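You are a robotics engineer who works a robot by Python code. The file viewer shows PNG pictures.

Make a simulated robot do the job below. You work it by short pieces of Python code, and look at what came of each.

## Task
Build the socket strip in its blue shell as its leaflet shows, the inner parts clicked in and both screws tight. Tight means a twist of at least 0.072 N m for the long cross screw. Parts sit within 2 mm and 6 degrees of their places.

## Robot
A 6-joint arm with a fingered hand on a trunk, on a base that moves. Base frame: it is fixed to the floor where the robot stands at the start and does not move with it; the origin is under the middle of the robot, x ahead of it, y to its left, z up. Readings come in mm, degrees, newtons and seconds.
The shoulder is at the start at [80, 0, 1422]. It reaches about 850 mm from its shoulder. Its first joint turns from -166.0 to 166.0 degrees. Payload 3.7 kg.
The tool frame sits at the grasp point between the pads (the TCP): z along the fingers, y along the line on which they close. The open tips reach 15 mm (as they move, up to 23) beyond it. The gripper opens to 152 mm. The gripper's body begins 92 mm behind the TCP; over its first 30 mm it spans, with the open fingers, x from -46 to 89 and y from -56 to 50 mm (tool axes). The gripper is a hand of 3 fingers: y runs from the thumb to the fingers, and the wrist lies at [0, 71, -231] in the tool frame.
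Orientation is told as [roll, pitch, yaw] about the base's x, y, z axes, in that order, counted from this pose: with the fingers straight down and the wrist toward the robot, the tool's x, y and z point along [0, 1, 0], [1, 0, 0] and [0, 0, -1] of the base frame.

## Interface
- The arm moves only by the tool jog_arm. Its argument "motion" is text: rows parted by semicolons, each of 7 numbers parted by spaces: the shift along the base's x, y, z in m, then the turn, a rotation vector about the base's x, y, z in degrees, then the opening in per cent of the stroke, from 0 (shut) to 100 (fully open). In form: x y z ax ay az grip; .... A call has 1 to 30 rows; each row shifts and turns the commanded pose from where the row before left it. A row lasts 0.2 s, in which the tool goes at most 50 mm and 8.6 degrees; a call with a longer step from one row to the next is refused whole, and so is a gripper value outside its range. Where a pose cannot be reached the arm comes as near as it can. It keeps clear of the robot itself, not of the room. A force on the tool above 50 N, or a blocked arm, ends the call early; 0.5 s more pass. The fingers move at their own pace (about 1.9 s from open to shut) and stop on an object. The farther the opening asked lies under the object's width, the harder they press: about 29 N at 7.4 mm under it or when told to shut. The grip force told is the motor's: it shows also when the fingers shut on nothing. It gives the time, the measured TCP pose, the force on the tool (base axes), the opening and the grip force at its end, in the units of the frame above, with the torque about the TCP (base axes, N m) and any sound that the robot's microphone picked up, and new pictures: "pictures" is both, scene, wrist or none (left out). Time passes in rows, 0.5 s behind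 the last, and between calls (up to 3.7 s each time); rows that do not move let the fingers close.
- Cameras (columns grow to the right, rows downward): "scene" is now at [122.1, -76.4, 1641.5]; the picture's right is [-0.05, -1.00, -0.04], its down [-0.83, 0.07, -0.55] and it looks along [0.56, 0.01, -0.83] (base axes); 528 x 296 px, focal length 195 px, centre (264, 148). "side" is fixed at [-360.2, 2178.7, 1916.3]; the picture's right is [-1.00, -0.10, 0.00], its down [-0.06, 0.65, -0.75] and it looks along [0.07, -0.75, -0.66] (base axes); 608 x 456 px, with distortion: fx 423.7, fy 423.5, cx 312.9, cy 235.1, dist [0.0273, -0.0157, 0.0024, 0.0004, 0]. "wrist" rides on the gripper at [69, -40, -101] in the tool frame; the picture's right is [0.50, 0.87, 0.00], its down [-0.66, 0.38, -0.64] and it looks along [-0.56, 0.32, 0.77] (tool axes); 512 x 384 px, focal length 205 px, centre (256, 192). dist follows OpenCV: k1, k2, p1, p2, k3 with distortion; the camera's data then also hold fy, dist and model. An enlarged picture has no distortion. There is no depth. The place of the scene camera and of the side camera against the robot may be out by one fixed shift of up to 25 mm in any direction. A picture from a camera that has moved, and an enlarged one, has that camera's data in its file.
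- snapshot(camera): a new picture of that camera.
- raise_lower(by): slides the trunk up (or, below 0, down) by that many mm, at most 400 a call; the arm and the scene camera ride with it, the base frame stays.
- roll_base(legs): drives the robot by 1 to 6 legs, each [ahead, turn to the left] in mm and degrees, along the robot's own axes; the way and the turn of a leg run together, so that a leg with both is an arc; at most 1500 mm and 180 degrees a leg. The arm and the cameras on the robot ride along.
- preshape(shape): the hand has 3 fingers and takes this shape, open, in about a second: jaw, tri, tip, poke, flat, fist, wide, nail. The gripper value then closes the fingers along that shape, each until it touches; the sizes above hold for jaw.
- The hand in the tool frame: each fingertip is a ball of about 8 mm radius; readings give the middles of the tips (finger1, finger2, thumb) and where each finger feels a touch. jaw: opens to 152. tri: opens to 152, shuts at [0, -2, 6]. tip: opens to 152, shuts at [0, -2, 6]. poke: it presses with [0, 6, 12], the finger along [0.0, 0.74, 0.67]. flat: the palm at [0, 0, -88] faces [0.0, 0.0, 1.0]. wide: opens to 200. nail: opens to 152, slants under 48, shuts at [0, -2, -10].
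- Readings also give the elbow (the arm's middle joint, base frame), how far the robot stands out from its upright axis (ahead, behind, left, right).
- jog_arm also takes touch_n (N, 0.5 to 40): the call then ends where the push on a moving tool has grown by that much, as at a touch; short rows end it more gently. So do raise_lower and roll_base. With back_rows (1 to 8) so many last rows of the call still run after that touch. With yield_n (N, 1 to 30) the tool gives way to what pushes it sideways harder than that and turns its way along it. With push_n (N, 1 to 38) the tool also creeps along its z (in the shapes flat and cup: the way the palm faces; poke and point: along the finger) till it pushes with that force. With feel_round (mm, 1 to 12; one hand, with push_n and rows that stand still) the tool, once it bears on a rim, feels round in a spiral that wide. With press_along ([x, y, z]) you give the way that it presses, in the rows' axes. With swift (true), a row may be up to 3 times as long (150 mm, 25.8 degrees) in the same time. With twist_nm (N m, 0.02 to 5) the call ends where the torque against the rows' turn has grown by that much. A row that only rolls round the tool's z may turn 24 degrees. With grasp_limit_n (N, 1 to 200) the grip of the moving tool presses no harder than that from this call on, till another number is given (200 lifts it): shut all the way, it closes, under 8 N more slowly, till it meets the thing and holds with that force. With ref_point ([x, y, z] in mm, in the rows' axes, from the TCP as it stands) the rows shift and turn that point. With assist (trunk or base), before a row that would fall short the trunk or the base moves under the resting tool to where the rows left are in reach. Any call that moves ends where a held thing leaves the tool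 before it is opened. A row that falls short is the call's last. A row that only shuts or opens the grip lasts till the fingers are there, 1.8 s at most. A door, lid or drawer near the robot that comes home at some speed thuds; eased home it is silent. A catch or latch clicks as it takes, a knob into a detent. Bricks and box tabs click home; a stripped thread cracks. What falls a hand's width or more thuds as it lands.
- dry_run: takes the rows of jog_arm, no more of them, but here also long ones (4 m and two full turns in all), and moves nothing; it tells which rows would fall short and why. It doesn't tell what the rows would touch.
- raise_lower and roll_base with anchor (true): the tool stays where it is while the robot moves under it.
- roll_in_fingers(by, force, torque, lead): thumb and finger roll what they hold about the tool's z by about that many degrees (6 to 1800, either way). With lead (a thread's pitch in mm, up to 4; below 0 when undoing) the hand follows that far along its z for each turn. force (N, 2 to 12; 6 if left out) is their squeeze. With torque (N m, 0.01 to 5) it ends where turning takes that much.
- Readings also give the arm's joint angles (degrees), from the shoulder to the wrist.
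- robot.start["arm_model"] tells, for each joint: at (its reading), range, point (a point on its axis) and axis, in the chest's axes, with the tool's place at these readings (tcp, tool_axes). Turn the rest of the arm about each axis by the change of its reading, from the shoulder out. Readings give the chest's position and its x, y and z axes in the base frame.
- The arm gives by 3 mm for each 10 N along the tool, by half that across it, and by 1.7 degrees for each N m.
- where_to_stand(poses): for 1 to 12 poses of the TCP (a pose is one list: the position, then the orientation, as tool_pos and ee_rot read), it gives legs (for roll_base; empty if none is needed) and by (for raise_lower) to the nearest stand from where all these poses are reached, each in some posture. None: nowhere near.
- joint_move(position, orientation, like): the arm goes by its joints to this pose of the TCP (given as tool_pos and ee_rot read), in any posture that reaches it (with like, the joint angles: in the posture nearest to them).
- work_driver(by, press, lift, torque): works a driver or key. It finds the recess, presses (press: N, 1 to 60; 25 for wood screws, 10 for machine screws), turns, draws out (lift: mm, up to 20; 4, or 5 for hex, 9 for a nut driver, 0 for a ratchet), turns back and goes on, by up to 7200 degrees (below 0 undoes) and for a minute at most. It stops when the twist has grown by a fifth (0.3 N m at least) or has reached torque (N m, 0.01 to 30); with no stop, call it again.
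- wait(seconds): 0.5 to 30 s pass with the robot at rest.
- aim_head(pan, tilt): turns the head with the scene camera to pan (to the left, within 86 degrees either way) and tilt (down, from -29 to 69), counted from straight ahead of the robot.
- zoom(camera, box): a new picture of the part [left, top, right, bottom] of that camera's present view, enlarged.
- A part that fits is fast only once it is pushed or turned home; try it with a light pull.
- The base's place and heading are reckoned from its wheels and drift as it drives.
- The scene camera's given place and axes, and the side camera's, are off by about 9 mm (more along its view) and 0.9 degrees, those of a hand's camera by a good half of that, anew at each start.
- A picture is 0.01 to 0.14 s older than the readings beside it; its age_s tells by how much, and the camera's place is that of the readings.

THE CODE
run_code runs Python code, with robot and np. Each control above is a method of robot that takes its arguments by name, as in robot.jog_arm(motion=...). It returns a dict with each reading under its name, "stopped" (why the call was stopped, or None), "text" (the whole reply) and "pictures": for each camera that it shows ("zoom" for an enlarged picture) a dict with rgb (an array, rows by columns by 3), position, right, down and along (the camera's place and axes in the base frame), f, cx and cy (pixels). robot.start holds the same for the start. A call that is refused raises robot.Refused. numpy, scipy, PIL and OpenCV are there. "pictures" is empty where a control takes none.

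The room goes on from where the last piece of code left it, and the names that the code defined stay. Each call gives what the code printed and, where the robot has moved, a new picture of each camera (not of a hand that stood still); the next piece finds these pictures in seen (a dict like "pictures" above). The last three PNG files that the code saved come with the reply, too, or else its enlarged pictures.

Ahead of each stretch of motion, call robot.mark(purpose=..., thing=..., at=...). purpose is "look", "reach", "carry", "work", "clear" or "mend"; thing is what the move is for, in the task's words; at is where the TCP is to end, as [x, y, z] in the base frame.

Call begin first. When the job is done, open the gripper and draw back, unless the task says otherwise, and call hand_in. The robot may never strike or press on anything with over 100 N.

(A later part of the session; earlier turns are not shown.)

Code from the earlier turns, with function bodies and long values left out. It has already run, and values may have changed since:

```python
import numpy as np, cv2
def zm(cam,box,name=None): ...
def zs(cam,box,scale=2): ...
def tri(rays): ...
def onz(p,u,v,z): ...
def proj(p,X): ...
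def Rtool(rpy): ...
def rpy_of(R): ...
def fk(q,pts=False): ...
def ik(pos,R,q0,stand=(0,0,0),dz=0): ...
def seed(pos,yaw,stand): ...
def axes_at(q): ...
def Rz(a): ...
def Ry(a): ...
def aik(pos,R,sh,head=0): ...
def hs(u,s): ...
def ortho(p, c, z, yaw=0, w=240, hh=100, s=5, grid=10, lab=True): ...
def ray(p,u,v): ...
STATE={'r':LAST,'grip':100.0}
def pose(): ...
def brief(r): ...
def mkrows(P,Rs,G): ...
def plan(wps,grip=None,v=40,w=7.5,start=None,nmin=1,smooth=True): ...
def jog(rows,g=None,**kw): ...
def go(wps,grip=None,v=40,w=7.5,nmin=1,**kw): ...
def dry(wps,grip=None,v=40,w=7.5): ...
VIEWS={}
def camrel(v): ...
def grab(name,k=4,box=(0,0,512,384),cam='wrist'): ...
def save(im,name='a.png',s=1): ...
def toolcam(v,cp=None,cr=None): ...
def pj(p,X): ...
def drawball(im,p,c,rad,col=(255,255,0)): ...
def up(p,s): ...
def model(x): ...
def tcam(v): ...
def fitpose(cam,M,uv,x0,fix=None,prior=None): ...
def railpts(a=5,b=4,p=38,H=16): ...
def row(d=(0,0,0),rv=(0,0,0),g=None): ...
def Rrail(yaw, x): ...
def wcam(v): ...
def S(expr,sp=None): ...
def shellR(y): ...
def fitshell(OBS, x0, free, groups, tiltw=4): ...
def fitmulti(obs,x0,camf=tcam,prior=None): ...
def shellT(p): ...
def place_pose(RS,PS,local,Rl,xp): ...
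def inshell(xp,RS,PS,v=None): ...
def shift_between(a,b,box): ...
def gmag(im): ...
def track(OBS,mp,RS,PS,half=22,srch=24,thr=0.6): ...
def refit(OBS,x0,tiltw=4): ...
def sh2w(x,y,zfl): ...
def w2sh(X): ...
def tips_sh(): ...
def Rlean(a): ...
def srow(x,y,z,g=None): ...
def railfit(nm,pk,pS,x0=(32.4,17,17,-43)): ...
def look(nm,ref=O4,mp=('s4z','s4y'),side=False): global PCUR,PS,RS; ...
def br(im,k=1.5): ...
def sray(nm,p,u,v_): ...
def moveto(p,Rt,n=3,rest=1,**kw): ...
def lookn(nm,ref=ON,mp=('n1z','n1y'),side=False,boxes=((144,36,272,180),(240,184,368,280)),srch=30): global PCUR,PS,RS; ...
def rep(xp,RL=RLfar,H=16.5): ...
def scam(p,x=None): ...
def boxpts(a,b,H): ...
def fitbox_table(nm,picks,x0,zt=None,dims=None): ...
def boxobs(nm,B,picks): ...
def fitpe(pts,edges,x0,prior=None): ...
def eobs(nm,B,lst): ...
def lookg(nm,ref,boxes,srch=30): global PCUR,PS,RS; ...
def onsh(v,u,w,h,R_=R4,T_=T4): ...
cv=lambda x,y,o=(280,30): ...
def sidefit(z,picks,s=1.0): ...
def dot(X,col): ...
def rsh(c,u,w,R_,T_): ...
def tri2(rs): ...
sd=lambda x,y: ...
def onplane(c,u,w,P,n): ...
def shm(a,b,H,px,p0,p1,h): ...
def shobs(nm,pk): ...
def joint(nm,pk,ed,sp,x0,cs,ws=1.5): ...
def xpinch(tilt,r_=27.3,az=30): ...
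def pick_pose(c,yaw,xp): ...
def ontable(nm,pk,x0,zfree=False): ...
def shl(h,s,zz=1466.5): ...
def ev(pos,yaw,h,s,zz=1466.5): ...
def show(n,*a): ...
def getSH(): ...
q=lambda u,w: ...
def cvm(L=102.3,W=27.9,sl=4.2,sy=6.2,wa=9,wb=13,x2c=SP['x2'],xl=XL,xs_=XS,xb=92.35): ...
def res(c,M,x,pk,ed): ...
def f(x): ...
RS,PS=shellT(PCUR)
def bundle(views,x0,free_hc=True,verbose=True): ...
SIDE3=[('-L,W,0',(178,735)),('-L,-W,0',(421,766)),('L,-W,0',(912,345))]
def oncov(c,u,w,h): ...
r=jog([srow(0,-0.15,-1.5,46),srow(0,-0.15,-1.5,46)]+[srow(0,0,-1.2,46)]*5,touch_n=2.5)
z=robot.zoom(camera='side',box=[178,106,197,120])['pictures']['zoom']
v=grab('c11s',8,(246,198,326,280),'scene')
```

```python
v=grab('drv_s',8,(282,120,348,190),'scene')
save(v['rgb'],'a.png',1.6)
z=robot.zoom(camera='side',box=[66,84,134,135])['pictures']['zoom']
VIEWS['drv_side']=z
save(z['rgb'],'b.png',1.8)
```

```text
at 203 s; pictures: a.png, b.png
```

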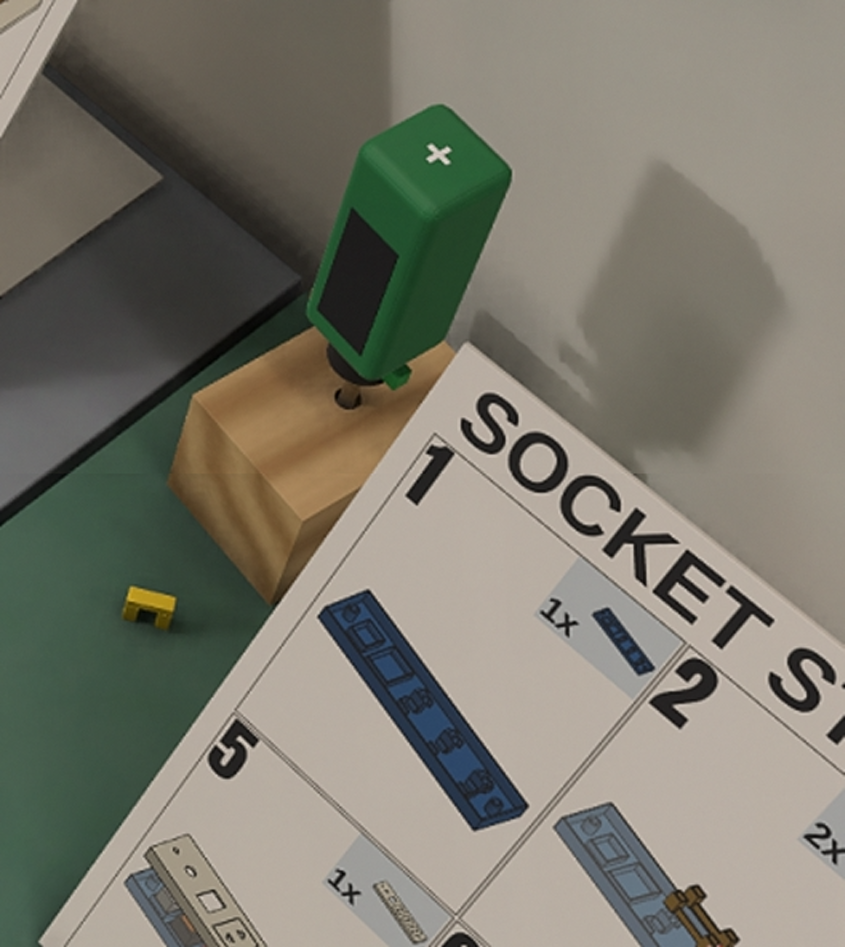

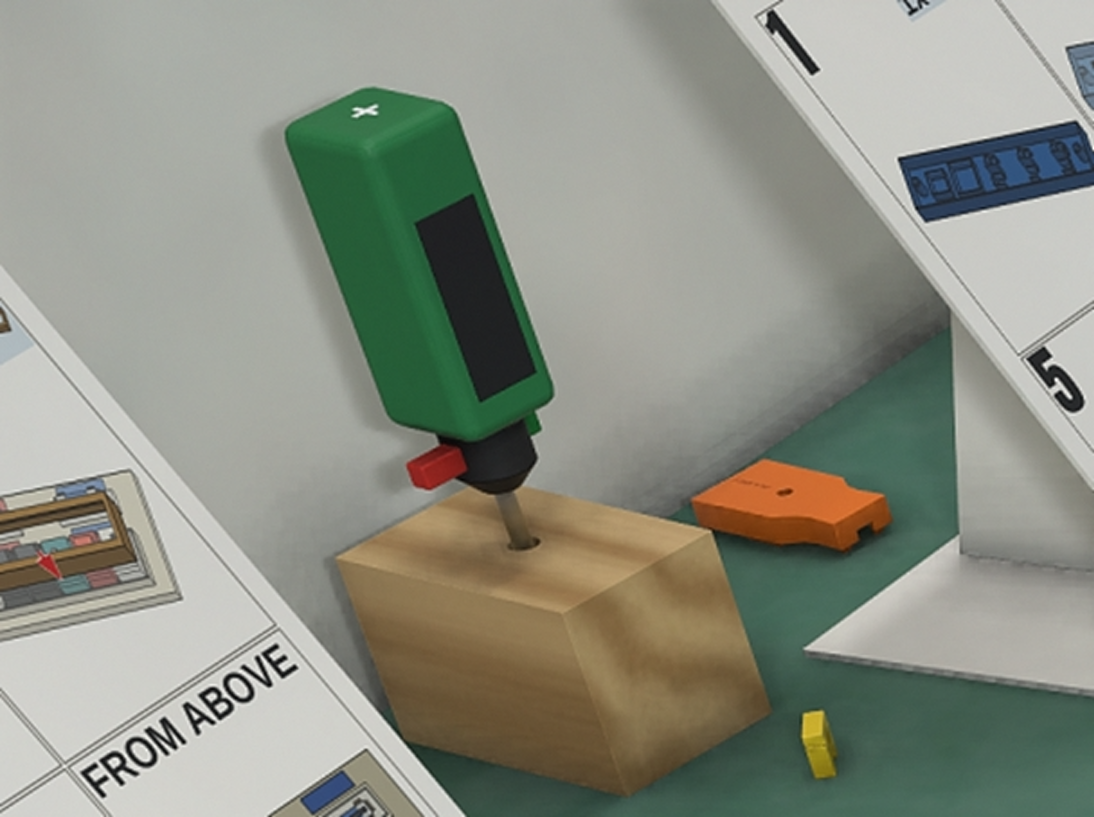

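```python
zs=robot.zoom(camera='side',box=[158,100,197,129])['pictures']['zoom']
cs_=sidefit(zs,SIDE3,1.8)
def recam(view,cal):
    d=dict(view)
    for k in('position','right','down','along'): d[k]=np.array(cal[k],float)
    return d
cd=recam(VIEWS['drv_side'],cs_)
sc=scam(VIEWS['drv_s']); sc['position']=sc['position']+[11,6,0]
# check the scene correction on the strip
c11=scam(VIEWS['c11s']); c11['position']=c11['position']+[11,6,0]
for X,uv in (((92.35,0,15.6),(416,532)),((-92.35,0,15.6),(171,243))):
    print(onz(c11,*uv,PS[2]+15.6), RS@np.array(X)+PS)
def T2(a,b,sa=1.6,sb=1.8,ca=None,cb=None):
    ca=sc if ca is None else ca; cb=cd if cb is None else cb
    X,e=tri([ray(ca,(a[0]+.5)/sa-.5,(a[1]+.5)/sa-.5),ray(cb,(b[0]+.5)/sb-.5,(b[1]+.5)/sb-.5)]);return X.round(1),e
for n,a,b in (('top',(439,154),(365,111)),('hole',(347,398),(523,544)),('blk nl',(191,397),(565,613)),('blk nr',(303,520),(712,531)),('bot nl',(168,483),(627,797)),('bot nr',(273,603),(772,711)),
              ('pad tl',(355,208),(415,222)),('pad tr',(398,254),(472,194)),('pad bl',(319,314),(479,402)),('pad br',(360,356),(536,372)),('yellow',(150,597),(817,722))):
    print(n,*T2(a,b))
```

```text
[ -0.36  -0.48   0.22 -33.74  -0.42 -18.56] [-0.3 -0.5  0.5  0.5 -0.2 -0. ]
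[ 615.17 -140.2   821.7 ] [ 615.3  -136.79  821.7 ]
[647.53  42.53 821.7 ] [647.8   45.03 821.7 ]
top [1035.1   75.5 1007.2] [0.2, 0.2]
hole [1033.4   75.3  852.3] [0.5, 0.5]
blk nl [993.7 124.5 851.7] [0.5, 0.5]
blk nr [973.2  58.1 851.7] [0.1, 0.1]
bot nl [995.  124.6 782.6] [0.4, 0.4]
bot nr [973.8  57.9 783.1] [0.0, 0.0]
pad tl [1019.4   93.2  976.8] [0.2, 0.2]
pad tr [1011.    70.1  977.3] [0.2, 0.2]
pad bl [1018.6   92.9  912.6] [1.0, 1.0]
pad br [1010.1   69.9  913.9] [0.2, 0.2]
yellow [934.4  95.5 799.4] [0.2, 0.2]
at 203 s; pictures: 1019_zoom.png
```

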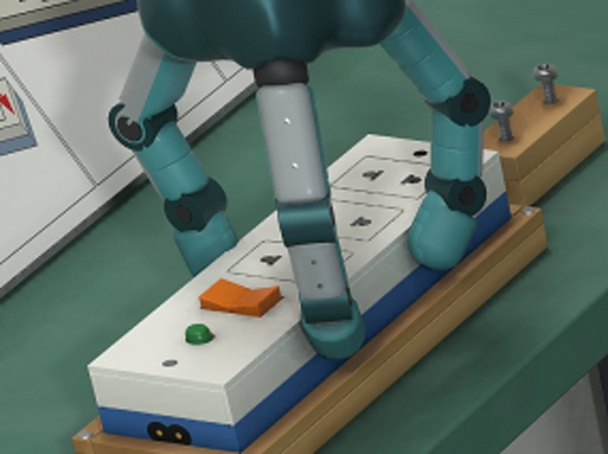

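```python
for uv in ((690,505),(945,325),(640,525)):
    print('wall',onz(cd,(uv[0]+.5)/1.8-.5,(uv[1]+.5)/1.8-.5,782.5).round(1))
for uv in ((337,557),(480,484)): print('blk far',onz(cd,(uv[0]+.5)/1.8-.5,(uv[1]+.5)/1.8-.5,852).round(1))
v=grab('lf_s',4,(220,55,352,203),'scene')
save(v['rgb'],'a.png',1.6)
z=robot.zoom(camera='side',box=[0,40,180,175])['pictures']['zoom']
VIEWS['lf_side']=z
save(z['rgb'],'b.png',1.8)
```

```text
wall [1082.4 -102.9  782.5]
wall [1056.9 -267.9  782.5]
wall [1093.3  -84.8  782.5]
blk far [1094.9   89.7  852. ]
blk far [1073.4   29.2  852. ]
at 203 s; pictures: a.png, b.png
```

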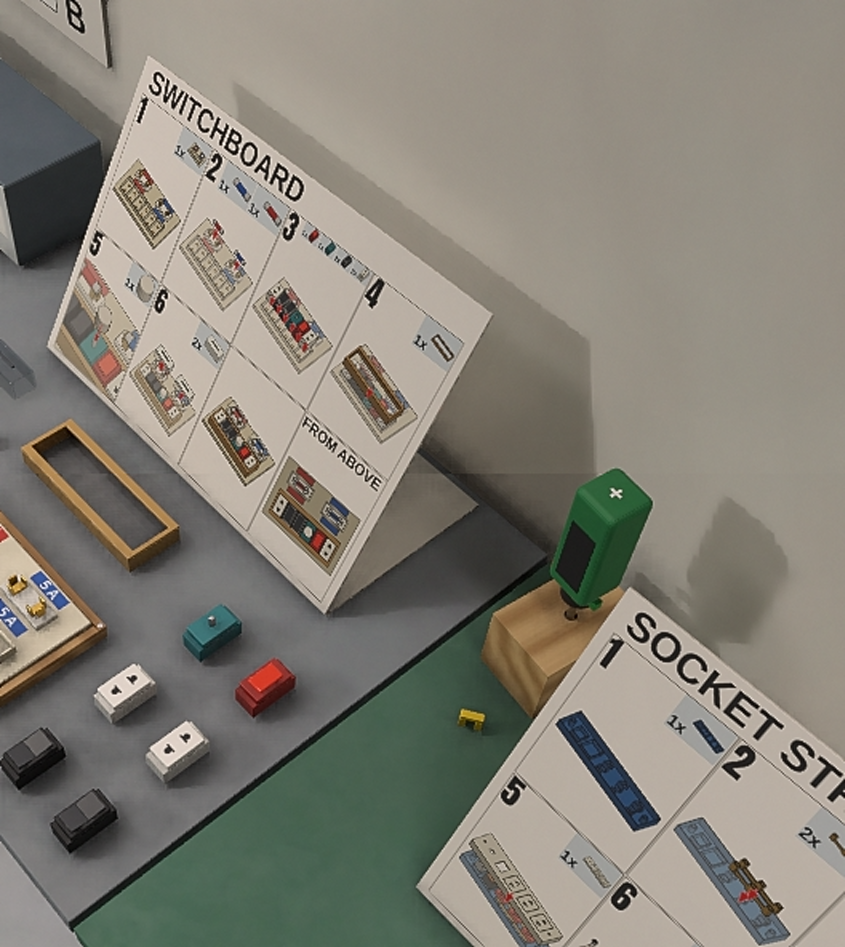

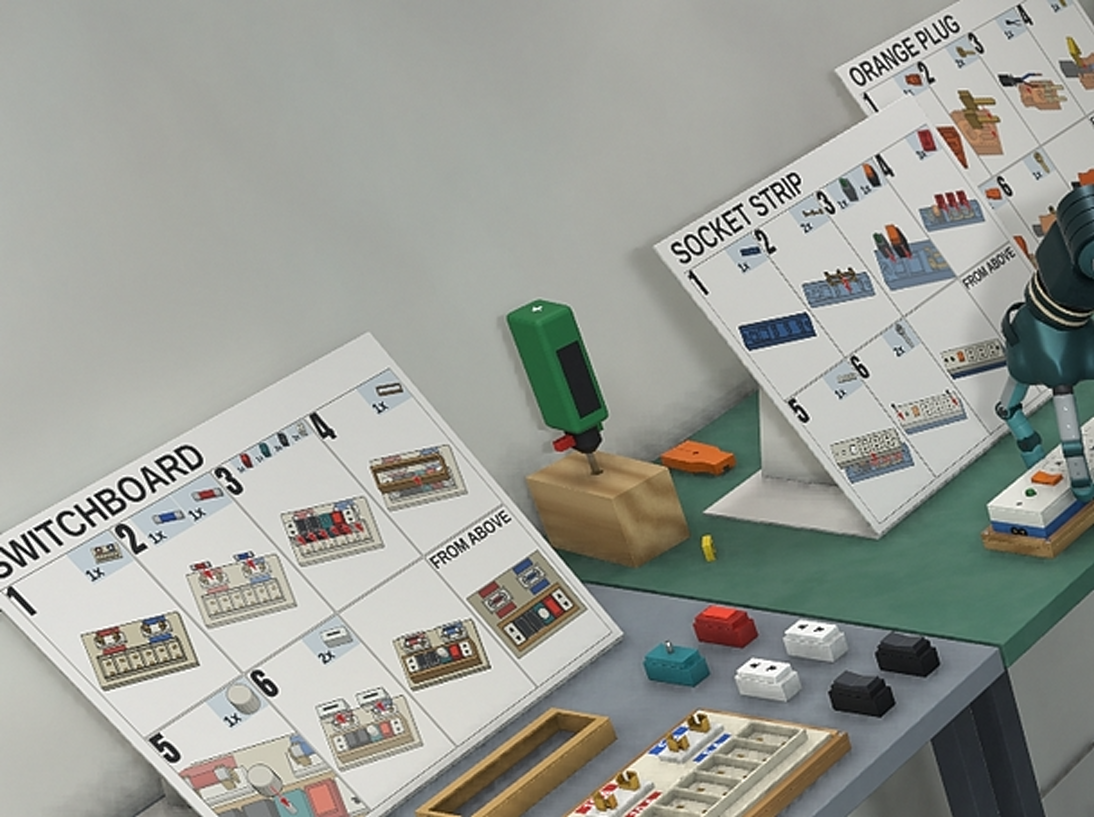

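```python
cl=recam(VIEWS['lf_side'],cs_); sl=scam(VIEWS['lf_s']); sl['position']=sl['position']+[11,6,0]
for n,a,b in (('sock TL',(629,587),(653,247)),('sock BL',(416,886),(880,530)),('swb TR',(493,315),(368,333)),('swb BR',(326,611),(622,634)),('top',(616,493),(537,309))):
    print(n,*T2(a,b,ca=sl,cb=cl))
print('sock TR',onz(cl,(911+.5)/1.8-.5,(96+.5)/1.8-.5,1030).round(0))
print('table far corner',onz(sl,(548+.5)/1.6-.5,(553+.5)/1.6-.5,800).round(0))
z=robot.zoom(camera='side',box=[72,87,112,117])['pictures']['zoom']; VIEWS['drv_side2']=z
save(z['rgb'],'a.png',1.8)
v=grab('drv_s2',14,(298,124,330,162),'scene'); save(v['rgb'],'b.png',1.6)
```

```text
sock TL [ 941.5   20.6 1044.5] [0.7, 0.7]
sock BL [790.1  46.1 790.6] [0.1, 0.1]
swb TR [1091.2  224.8 1044.7] [0.5, 0.5]
swb BR [943.7 253.6 787.2] [0.7, 0.7]
top [1034.9   75.4 1006.9] [0.4, 0.4]
sock TR [ 890. -434. 1030.]
table far corner [1113.  135.  800.]
at 203 s; pictures: a.png, b.png
```

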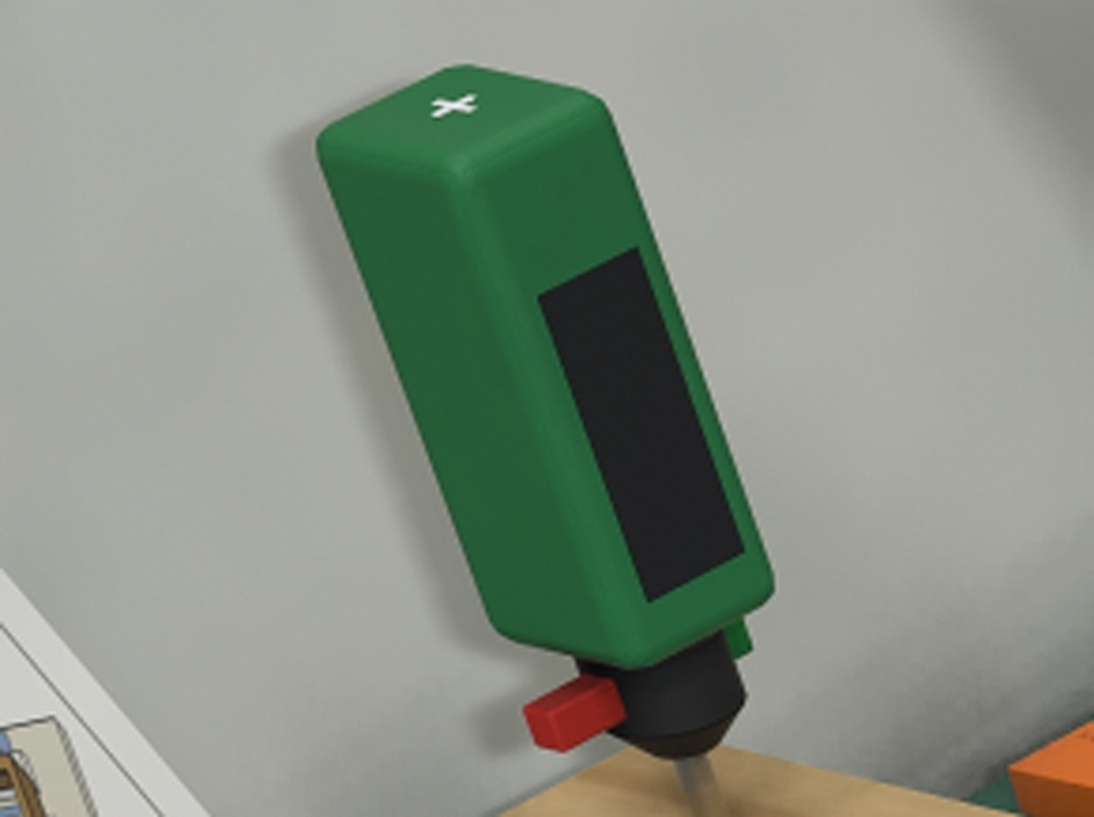

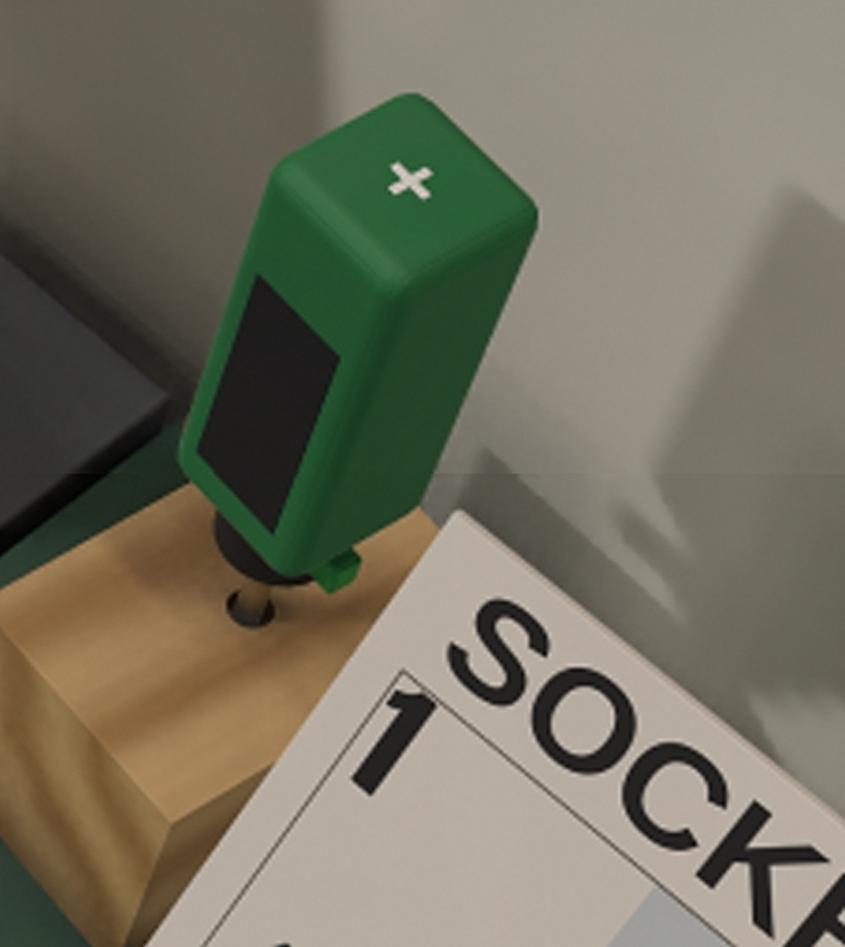

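```python
c1=recam(VIEWS['drv_side2'],cs_); c2=scam(VIEWS['drv_s2']); c2['position']=c2['position']+[11,6,0]
def R1(u,v): return ray(c1,(u+.5)/1.8-.5,(v+.5)/1.8-.5)
def R2(u,v): return ray(c2,(u+.5)/1.6-.5,(v+.5)/1.6-.5)
P={}
for n,a,b in (('top',(454,105),(410,181)),('tl',(537,296),(258,274)),('tr',(638,246),(340,356)),('bl',(647,603),(197,451)),('br',(745,551),(276,534))):
    P[n],e=tri([R1(*a),R2(*b)]);print(n,P[n].round(1),e)
ax=P['top'][:2]
def off(rr):
    o,d=rr;n=np.array([-d[1],d[0]]);n/=np.linalg.norm(n);return round(float((o[:2]-ax)@n),2),round(float(np.degrees(np.arctan2(n[1],n[0]))),1)
print('side',[off(R1(*p)) for p in ((322,165),(488,605),(614,120),(770,565))])
print('scene',[off(R2(*p)) for p in ((268,188),(183,440),(533,235),(428,490))])
pd=(P['tl']-P['tr']+P['bl']-P['br'])/2;print('pad dir',np.degrees(np.arctan2(pd[1],pd[0]))-90,np.linalg.norm(pd))
nn=np.array([pd[1],-pd[0]]);nn/=np.linalg.norm(nn);pc=np.mean([P[k] for k in('tl','tr','bl','br')],0);print('pad off',(pc[:2]-ax)@nn,(pc[:2]-ax)@np.array([-nn[1],nn[0]]),pc)
# bar ends
for n,uv in (('red end',(543,730)),('green end',(745,635)),('chuck bottom',(695,757)),('body bottom corner',(640,668))):
    o,d=R1(*uv)
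    if 'end' in n:
        t=((ax-o[:2])@nn)/(d[:2]@nn);X=o+t*d;print(n,((X[:2]-ax)@np.array([-nn[1],nn[0]])).round(1),X[2].round(1))
    else:
        t=((ax-o[:2])@d[:2])/(d[:2]@d[:2]);print(n,(o+t*d).round(1))
DRV=np.array([1034.5,77.0,1007.0])
SH,HD=getSH();print(SH,HD)
for s in (100,120,140,160,180):
    print('s',s)
    for yaw in (116,131):
        show('grasp %d'%yaw,[1034.5,77,930],yaw,41.2,s);show('above',[1034.5,77,1050],yaw,41.2,s)
```

```text
top [1034.9   75.5 1007.4] [0.2, 0.2]
tl [1019.    94.2  976.9] [0.1, 0.1]
tr [1010.9   69.7  977.4] [0.4, 0.4]
bl [1018.7   94.4  913.3] [0.0, 0.0]
br [1010.8   69.2  913.5] [0.0, 0.0]
side [(26.4, 34.8), (25.58, 34.8), (-27.07, 33.6), (-27.19, 33.6)]
scene [(26.31, 107.9), (26.62, 107.9), (-26.38, 102.9), (-26.66, 102.9)]
pad dir -18.021375942506353 26.113625691039736
pad off -21.083358987659985 -0.09344074412452973 [1014.85   81.89  945.28]
red end 30.1 889.8
green end -23.3 887.8
chuck bottom [1033.7   74.6  870.8]
body bottom corner [1037.1   77.   891. ]
[ 394.37 -109.2  1464.9 ] 41.2
s 100
    grasp 116 None margin -46.3 mast 0
    above [ 21.  64.  18. -40. -80. -90.] margin -1.8 mast 394
    grasp 131 None margin -30.6 mast 0
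    above [  22.   54.   41.  -37.  -80. -110.] margin 21.4 mast 367
s 120
    grasp 116 None margin -30.0 mast 0
    above [ 22.  53.  42. -40. -90. -99.] margin 21.9 mast 366
    grasp 131 None margin -14.4 mast 0
    above [  23.   48.   53.  -37.  -85. -114.] margin 30.3 mast 348
s 140
    grasp 116 None margin -13.8 mast 0
    above [  23.   48.   53.  -40.  -94. -103.] margin 21.2 mast 347
    grasp 131 [ 23.  50.  22. -42. -62. -96.] margin 1.9 mast 353
    above [  23.   44.   62.  -36.  -88. -118.] margin 27.1 mast 331
s 160
    grasp 116 [ 24.  50.  23. -42. -71. -85.] margin 3.2 mast 351
    above [  24.   44.   62.  -40.  -97. -107.] margin 18.3 mast 330
    grasp 131 [  24.   41.   41.  -39.  -69. -104.] margin 21.2 mast 319
    above [  24.   40.   69.  -36.  -90. -120.] margin 24.6 mast 316
s 180
    grasp 116 [ 25.  41.  42. -40. -78. -92.] margin 21.6 mast 318
    above [  25.   40.   70.  -40.  -99. -110.] margin 16.0 mast 315
    grasp 131 [  25.   35.   52.  -38.  -72. -108.] margin 31.7 mast 296
    above [  25.   36.   76.  -36.  -92. -123.] margin 22.6 mast 300
at 203 s; pictures: none, as the robot has not moved
```

```python
tp,tR=pose()
wps=[([620,-44,852],168),([700,-40,960],155),([880,-35,1090],132)]
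rows,Y,g=plan(wps,46,v=40)
for y in Y:
    q,m=aik(y[:3],Rtool(y[3:]),SH,HD);print(y.round(0),None if q is None else q.round(0),round(m))
print(robot.dry_run(motion='; '.join(rows))['text'])
```

```text
[616. -45. 821.  -0.   0. 170.] [  14.  -20.    0.  100.  -31.  -50. -129.] 43
[619. -44. 840.  -0.   0. 169.] [  14.  -20.    0.  104.  -29.  -54. -131.] 41
[636. -43. 874.   0.   0. 165.] [  15.  -18.    0.  110.  -28.  -63. -133.] 37
[659. -42. 905.   0.   0. 162.] [  17.  -14.    0.  114.  -28.  -71. -135.] 33
[682. -41. 936.   0.   0. 158.] [  18.   -9.    0.  116.  -28.  -78. -136.] 31
[707. -40. 965.   0.   0. 154.] [  19.   -3.    0.  117.  -29.  -85. -137.] 30
[739. -39. 988.   0.   0. 150.] [  21.    3.    0.  115.  -30.  -90. -137.] 25
[ 770.  -38. 1011.    0.    0.  146.] [  22.   10.    0.  111.  -31.  -94. -137.] 21
[ 801.  -37. 1033.    0.    0.  142.] [  23.   17.    0.  107.  -33.  -97. -136.] 18
[ 833.  -36. 1056.    0.    0.  138.] [  24.   24.    0.  101.  -34. -100. -134.] 15
[ 864.  -35. 1079.    0.    0.  134.] [  25.   31.    0.   94.  -36. -101. -132.] 14
[ 880.  -35. 1090.    0.    0.  132.] [  25.   34.    0.   90.  -36. -102. -131.] 13
every row is in reach
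fingertips at the last pose, as now bent (base frame): [[842.0, -44.0, 1084.0], [894.0, 3.0, 1083.0], [913.0, -70.0, 1083.0]]
at 203 s; pictures: scene, wrist, side
```

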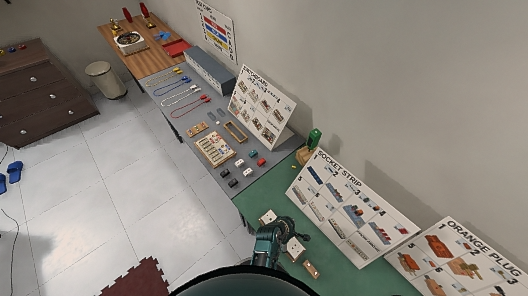

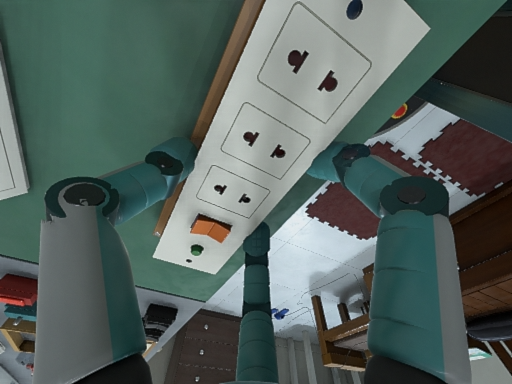

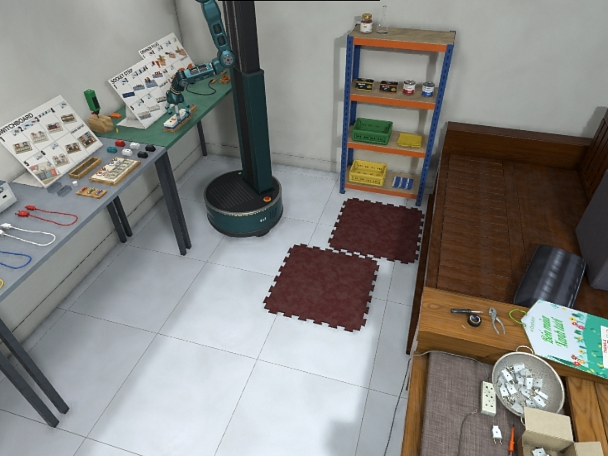

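```python
robot.mark(purpose='work',thing='white cover',at=[616.5,-45.5,819])
r=jog([srow(0,0,-0.8,46)]*3,touch_n=6)
z=robot.zoom(camera='side',box=[158,100,197,129])['pictures']['zoom']
save(z['rgb'],'b.png',1.8)
```

```text
time_s: 204.1
tool_pos: [617.5, -45.5, 819.7]
ee_rot: [-0.3, 0.5, 169.7]
force: [-0.9, 0.4, 4.5]
ft_torque: [-0.01, -0.06, -0.04]
grip_width: 72.1
grip_force: 8.9
fingertips: [[35.2, 20.1, 5.5], [-34.9, 19.9, 5.1], [0.0, -47.5, 5.7]]
touch: [[35.7, 14.2, 4.7], [-35.3, 14.0, 5.4], [-0.1, -41.5, 6.1]]
joint angles: [14.5, -19.7, 0.0, 99.2, -30.6, -49.3, -129.2]
joints allow a turn about the tool's z of: [110.0, -20.0]
at 204 s; pictures: scene, wrist, side, b.png
```

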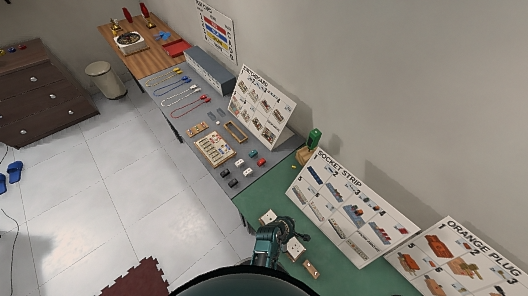

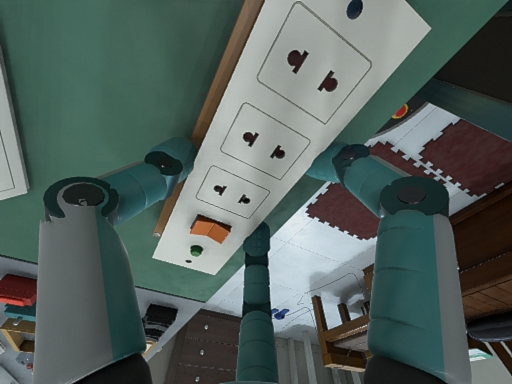

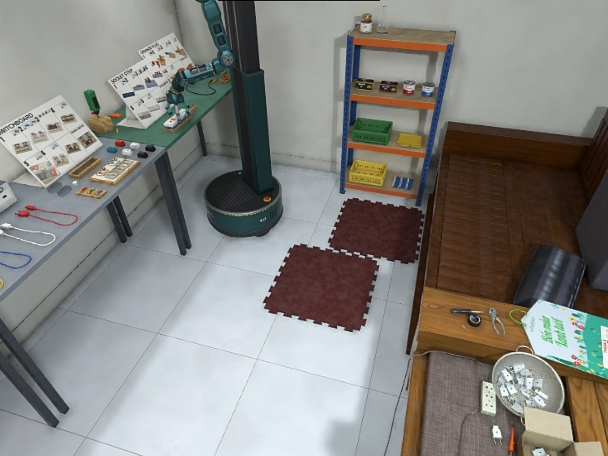

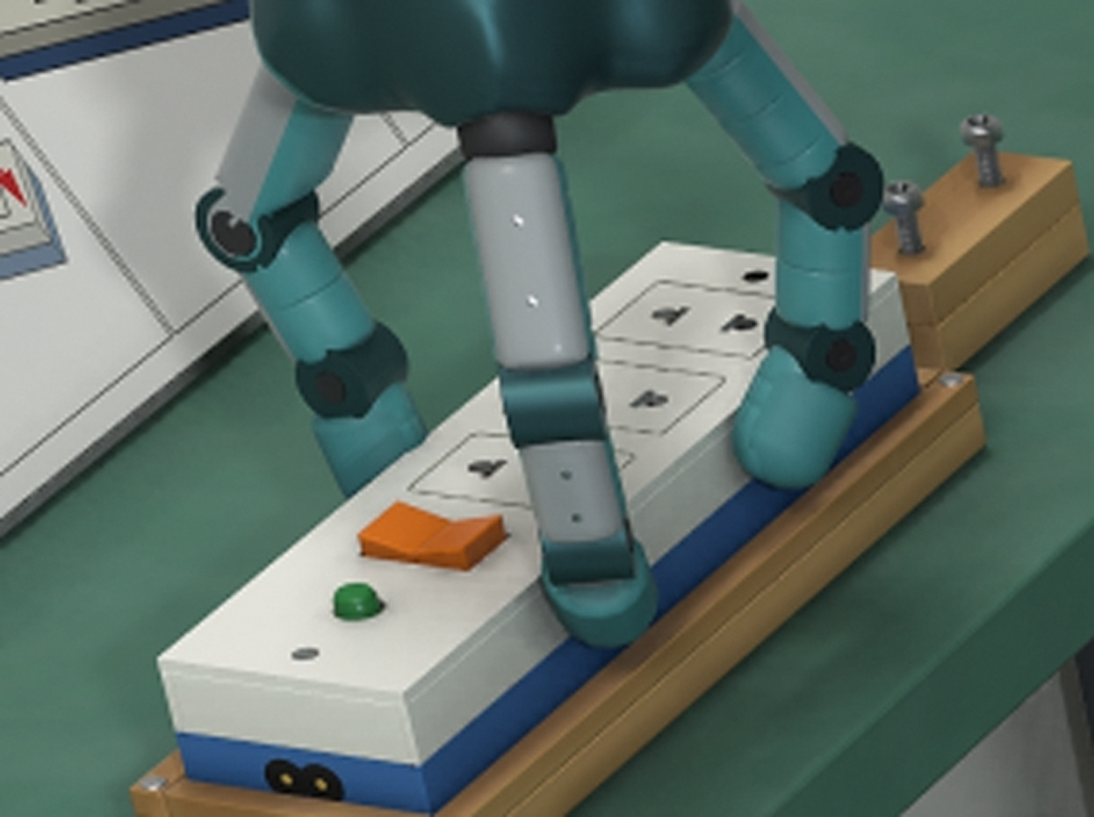

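```python
robot.mark(purpose='clear',thing='white cover',at=[620,-44,850])
tp,tR=pose()
r=jog([row((0,0,1.2),g=46),row(g=58),row((1,0.3,10),g=58),row((2,0.5,20),g=58)])
v=grab('cv_done',2)
save(v['rgb'],'a.png')
z=robot.zoom(camera='side',box=[158,100,197,129])['pictures']['zoom']; VIEWS['cv_side']=z
save(z['rgb'],'b.png',1.8)
```

```text
time_s: 206.2
tool_pos: [621.5, -45.1, 851.4]
ee_rot: [-0.3, 0.4, 169.7]
force: [0.2, -0.3, 0.4]
ft_torque: [0.01, 0.03, 0.0]
grip_width: 88.4
grip_force: 0.0
fingertips: [[44.9, 25.5, 6.2], [-45.3, 25.9, 7.0], [0.2, -53.0, 6.0]]
joint angles: [14.9, -20.5, 0.0, 106.5, -27.8, -54.9, -133.7]
joints allow a turn about the tool's z of: [90.0, -10.0]
at 206 s; pictures: scene, wrist, side, a.png, b.png
```

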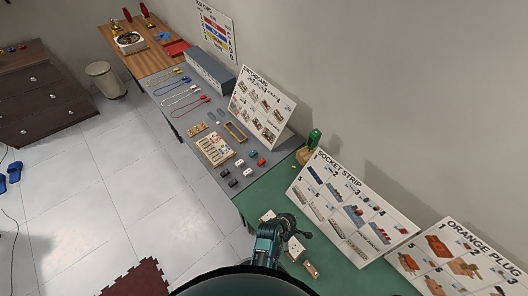

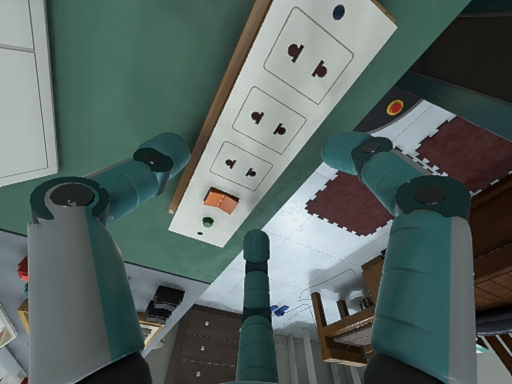

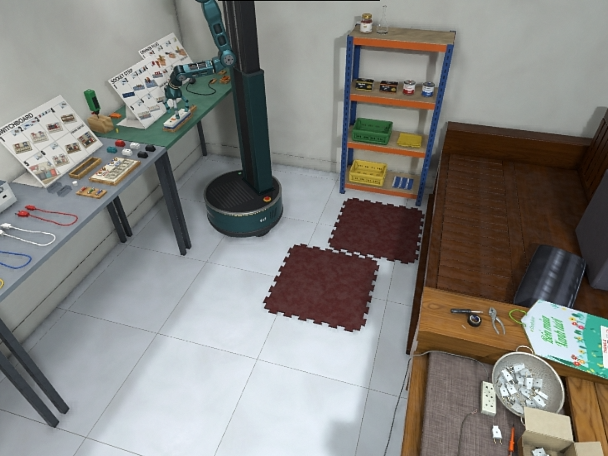

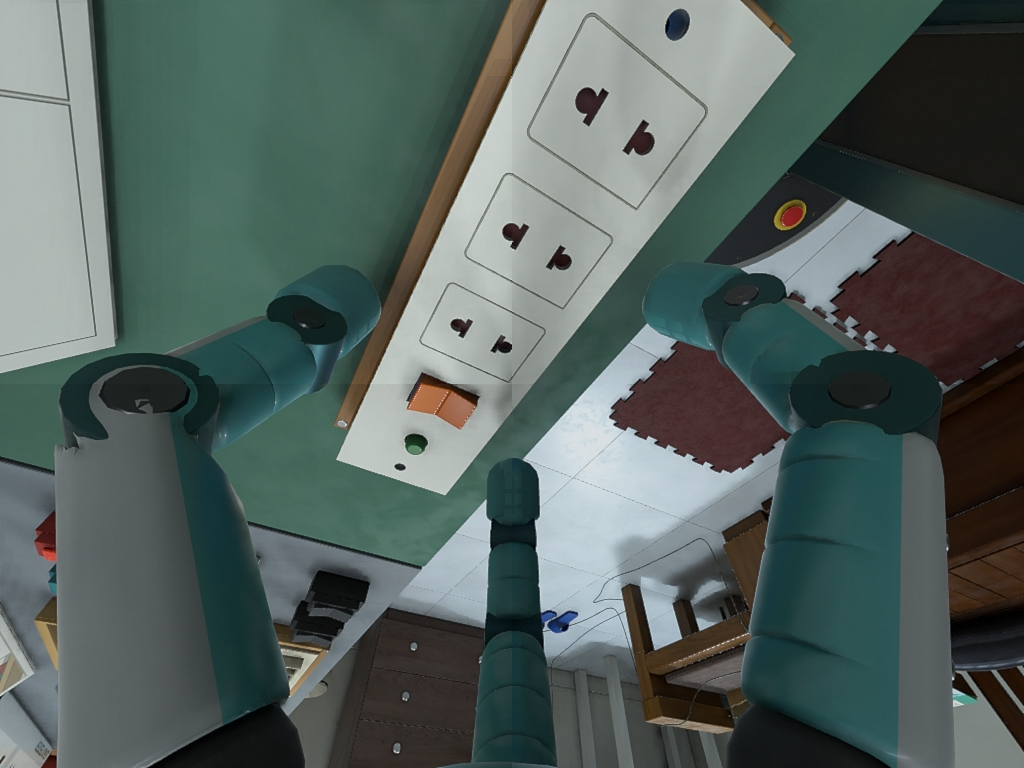

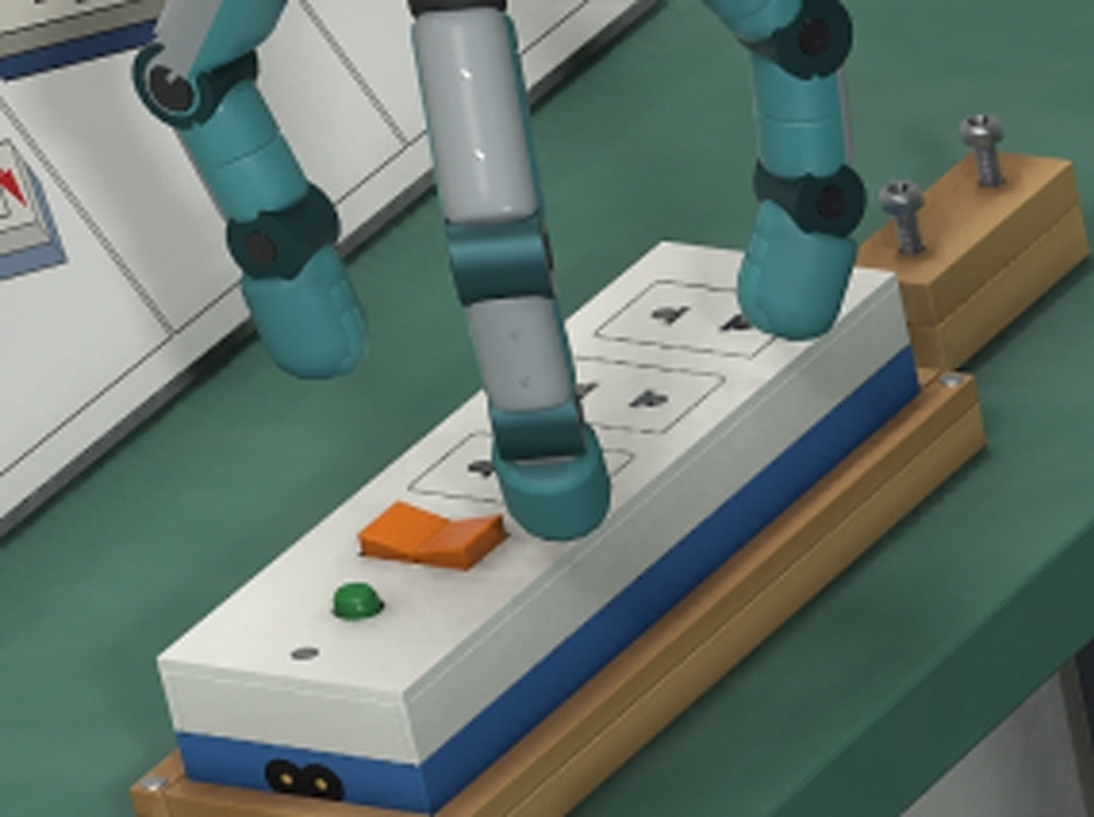

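```python
v=grab('scr_s',16,(294,245,326,281),'scene'); save(v['rgb'],'a.png',1.6)
z=robot.zoom(camera='side',box=[186,101,199,111])['pictures']['zoom']; VIEWS['scr_side']=z
save(z['rgb'],'b.png',1.8)
print(v['rgb'].shape,v['f'],z['f'])
```

```text
(592, 528, 3) 3122.1 6570.6
at 206 s; pictures: a.png, b.png
```

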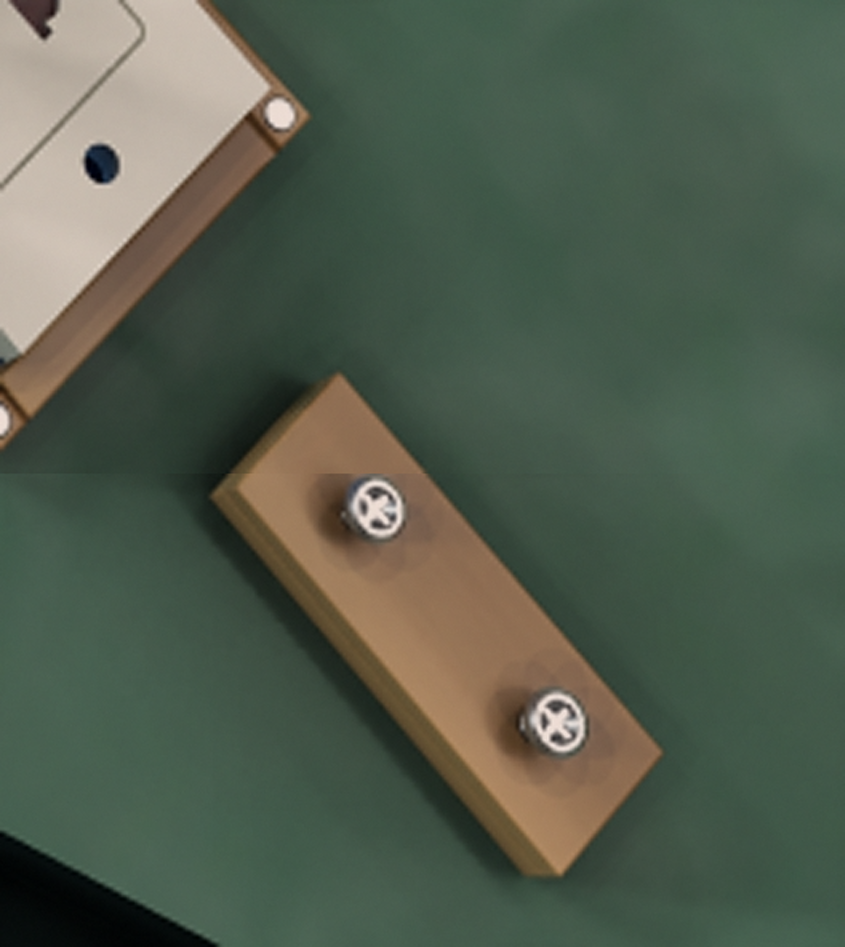

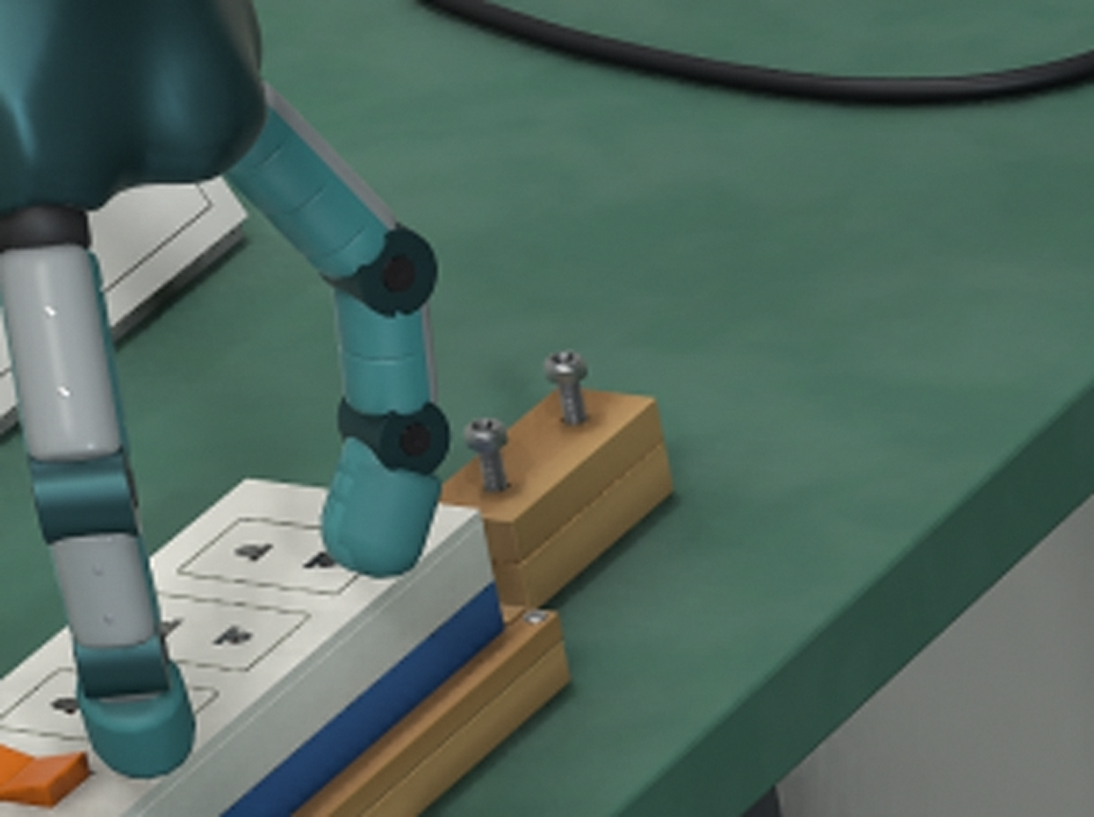

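```python
c1=recam(VIEWS['scr_side'],cs_); c2=scam(VIEWS['scr_s']); c2['position']=c2['position']+[11,6,0]
hR=RS@np.array([92.35,0,15.6])+PS
c2['position']=c2['position']+(hR-onz(c2,(101+.5)/1.6-.5,(163+.5)/1.6-.5,hR[2]))
SCRL={}
for n,a,b in (('s1',(487,425),(377,508)),('s2',(565,358),(559,721)),('blk far near',(655,398),(561,877)),('blk near near',(514,520),(236,485)),('cover ++',(246,479),(270,86)),('cover +-',(478,509),(22,353))):
    X,e=tri([R1(*a),R2(*b)]);SCRL[n]=RS.T@(X-PS);print(n,X.round(1),e,SCRL[n].round(1))
robot.mark(purpose='reach',thing='electric driver',at=[1033,73,930])
wps=[([700,-42,960],155),([885,-37,1085],132)]
rows,Y,g=plan(wps,46,v=42)
print(len(rows),robot.dry_run(motion='; '.join(rows))['text'])
```

```text
s1 [ 603.7 -195.5  817.1] [0.2, 0.2] [152.2  -1.1  11. ]
s2 [ 597.6 -231.1  817.1] [0.2, 0.2] [188.3  -0.8  11. ]
blk far near [ 583.5 -243.7  802.9] [0.2, 0.2] [203.2 -12.4  -3.2]
blk near near [ 594.9 -178.8  803.2] [0.2, 0.2] [137.3 -12.7  -2.9]
cover ++ [ 640.9 -151.3  823. ] [0.0, 0.0] [102.1  27.8  16.9]
cover +- [ 586.2 -141.7  822.6] [0.4, 0.4] [102.3 -27.8  16.5]
10 every row is in reach
fingertips at the last pose, as now bent (base frame): [[834.0, -48.0, 1077.0], [901.0, 13.0, 1076.0], [920.0, -76.0, 1077.0]]
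at 206 s; pictures: scene, wrist, side
```

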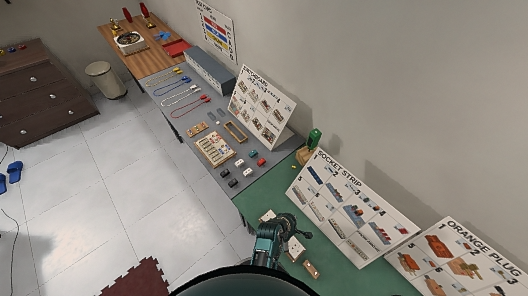

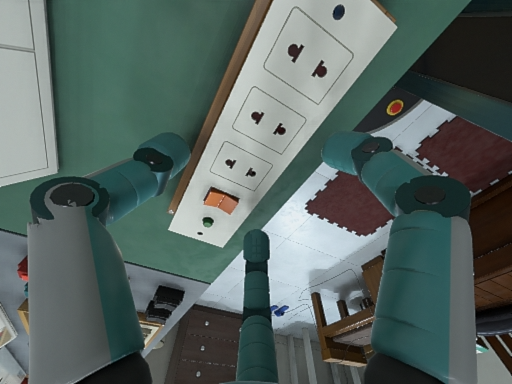

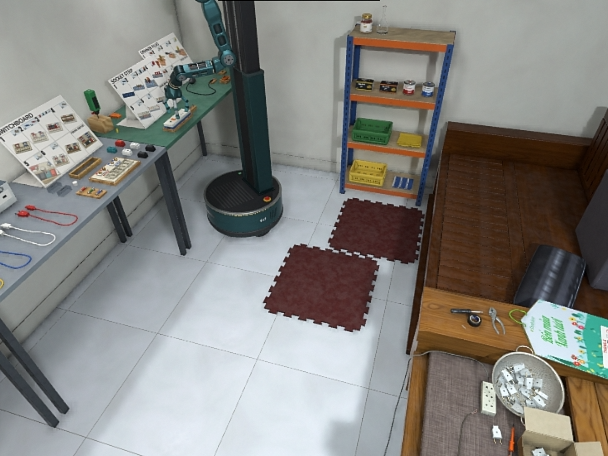

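```python
robot.mark(purpose='reach',thing='electric driver',at=[1033,73,930])
r=jog(rows)
print(r['stopped'])
if r['stopped'] is None and abs(r['tool_pos'][2]-1085)<6:
    r=robot.roll_base(legs=[[150,0]]); STATE['r']=r; print(r['text'])
    SH,HD=getSH();print(SH,HD)
```

```text
time_s: 208.6
tool_pos: [884.8, -36.6, 1083.2]
ee_rot: [0.7, -0.1, 132.1]
force: [-0.8, -0.6, -0.1]
ft_torque: [0.0, -0.02, 0.03]
grip_width: 69.9
grip_force: 0.1
fingertips: [[38.0, 21.7, 5.4], [-37.4, 21.0, 6.0], [-0.1, -43.2, 6.0]]
joint angles: [25.1, 34.4, 0.0, 88.2, -36.2, -100.4, -130.3]
joints allow a turn about the tool's z of: [30.0, -40.0]
None
time_s: 210.2
tool_pos: [996.3, 59.5, 1086.2]
ee_rot: [0.4, -0.1, 132.0]
force: [0.2, -0.1, 0.3]
ft_torque: [0.01, -0.03, -0.03]
grip_width: 69.9
grip_force: 0.0
shape: jaw
fingertips: [[38.0, 21.7, 5.4], [-37.4, 21.0, 6.0], [-0.1, -43.2, 6.0]]
joint angles: [25.1, 34.2, 0.0, 88.4, -36.2, -100.4, -130.3]
elbow: [721.9, 52.3, 1203.5]
trunk travel left (down, up): [-826.0, 14.0]
robot x, y, heading: [450.5, -63.5, 41.0]
stands out: [566.0, 268.0, 304.0, 346.0]
chest position: [447.3, -65.3, 1465.6]
chest axes: [[0.7546, 0.6562, 0.0025], [-0.6562, 0.7546, 0.0001], [-0.0018, -0.0017, 1.0]]
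head pan, tilt: [-2.8, 56.2]
[ 507.45  -13.01 1465.6 ] 41.0
at 210 s; pictures: scene, wrist, side
```

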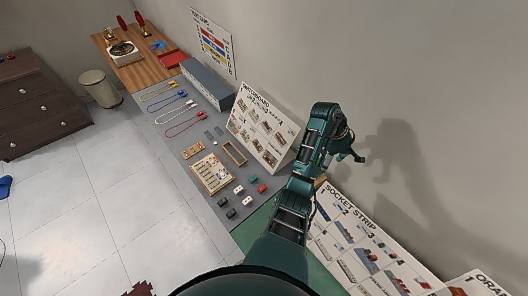

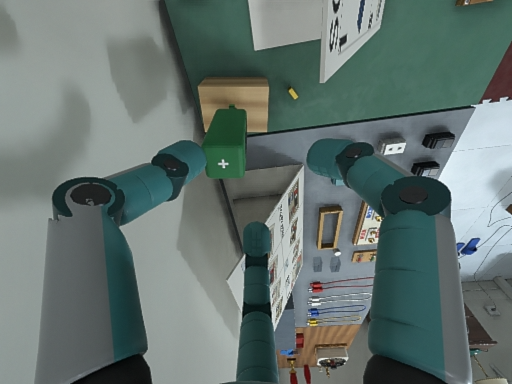

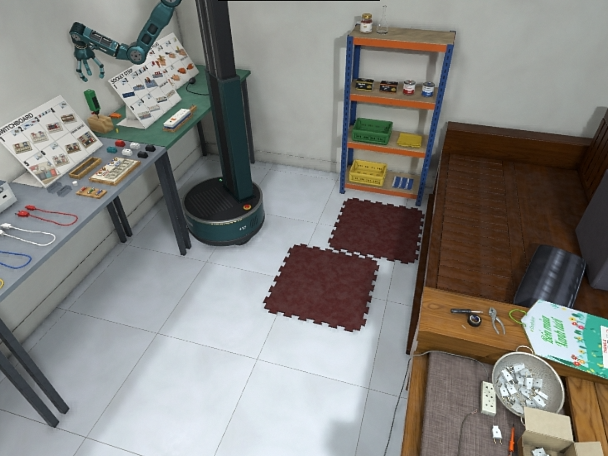

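```python
v=grab('d1',6,(190,66,275,190)); save(v['rgb'],'a.png',1.4)
v=grab('d1f',2); save(v['rgb'],'b.png',1)
z=robot.zoom(camera='side',box=[40,10,190,135])['pictures']['zoom']; VIEWS['d1side']=z
save(z['rgb'],'c.png',1.8)
```

```text
at 210 s; pictures: a.png, b.png, c.png
```

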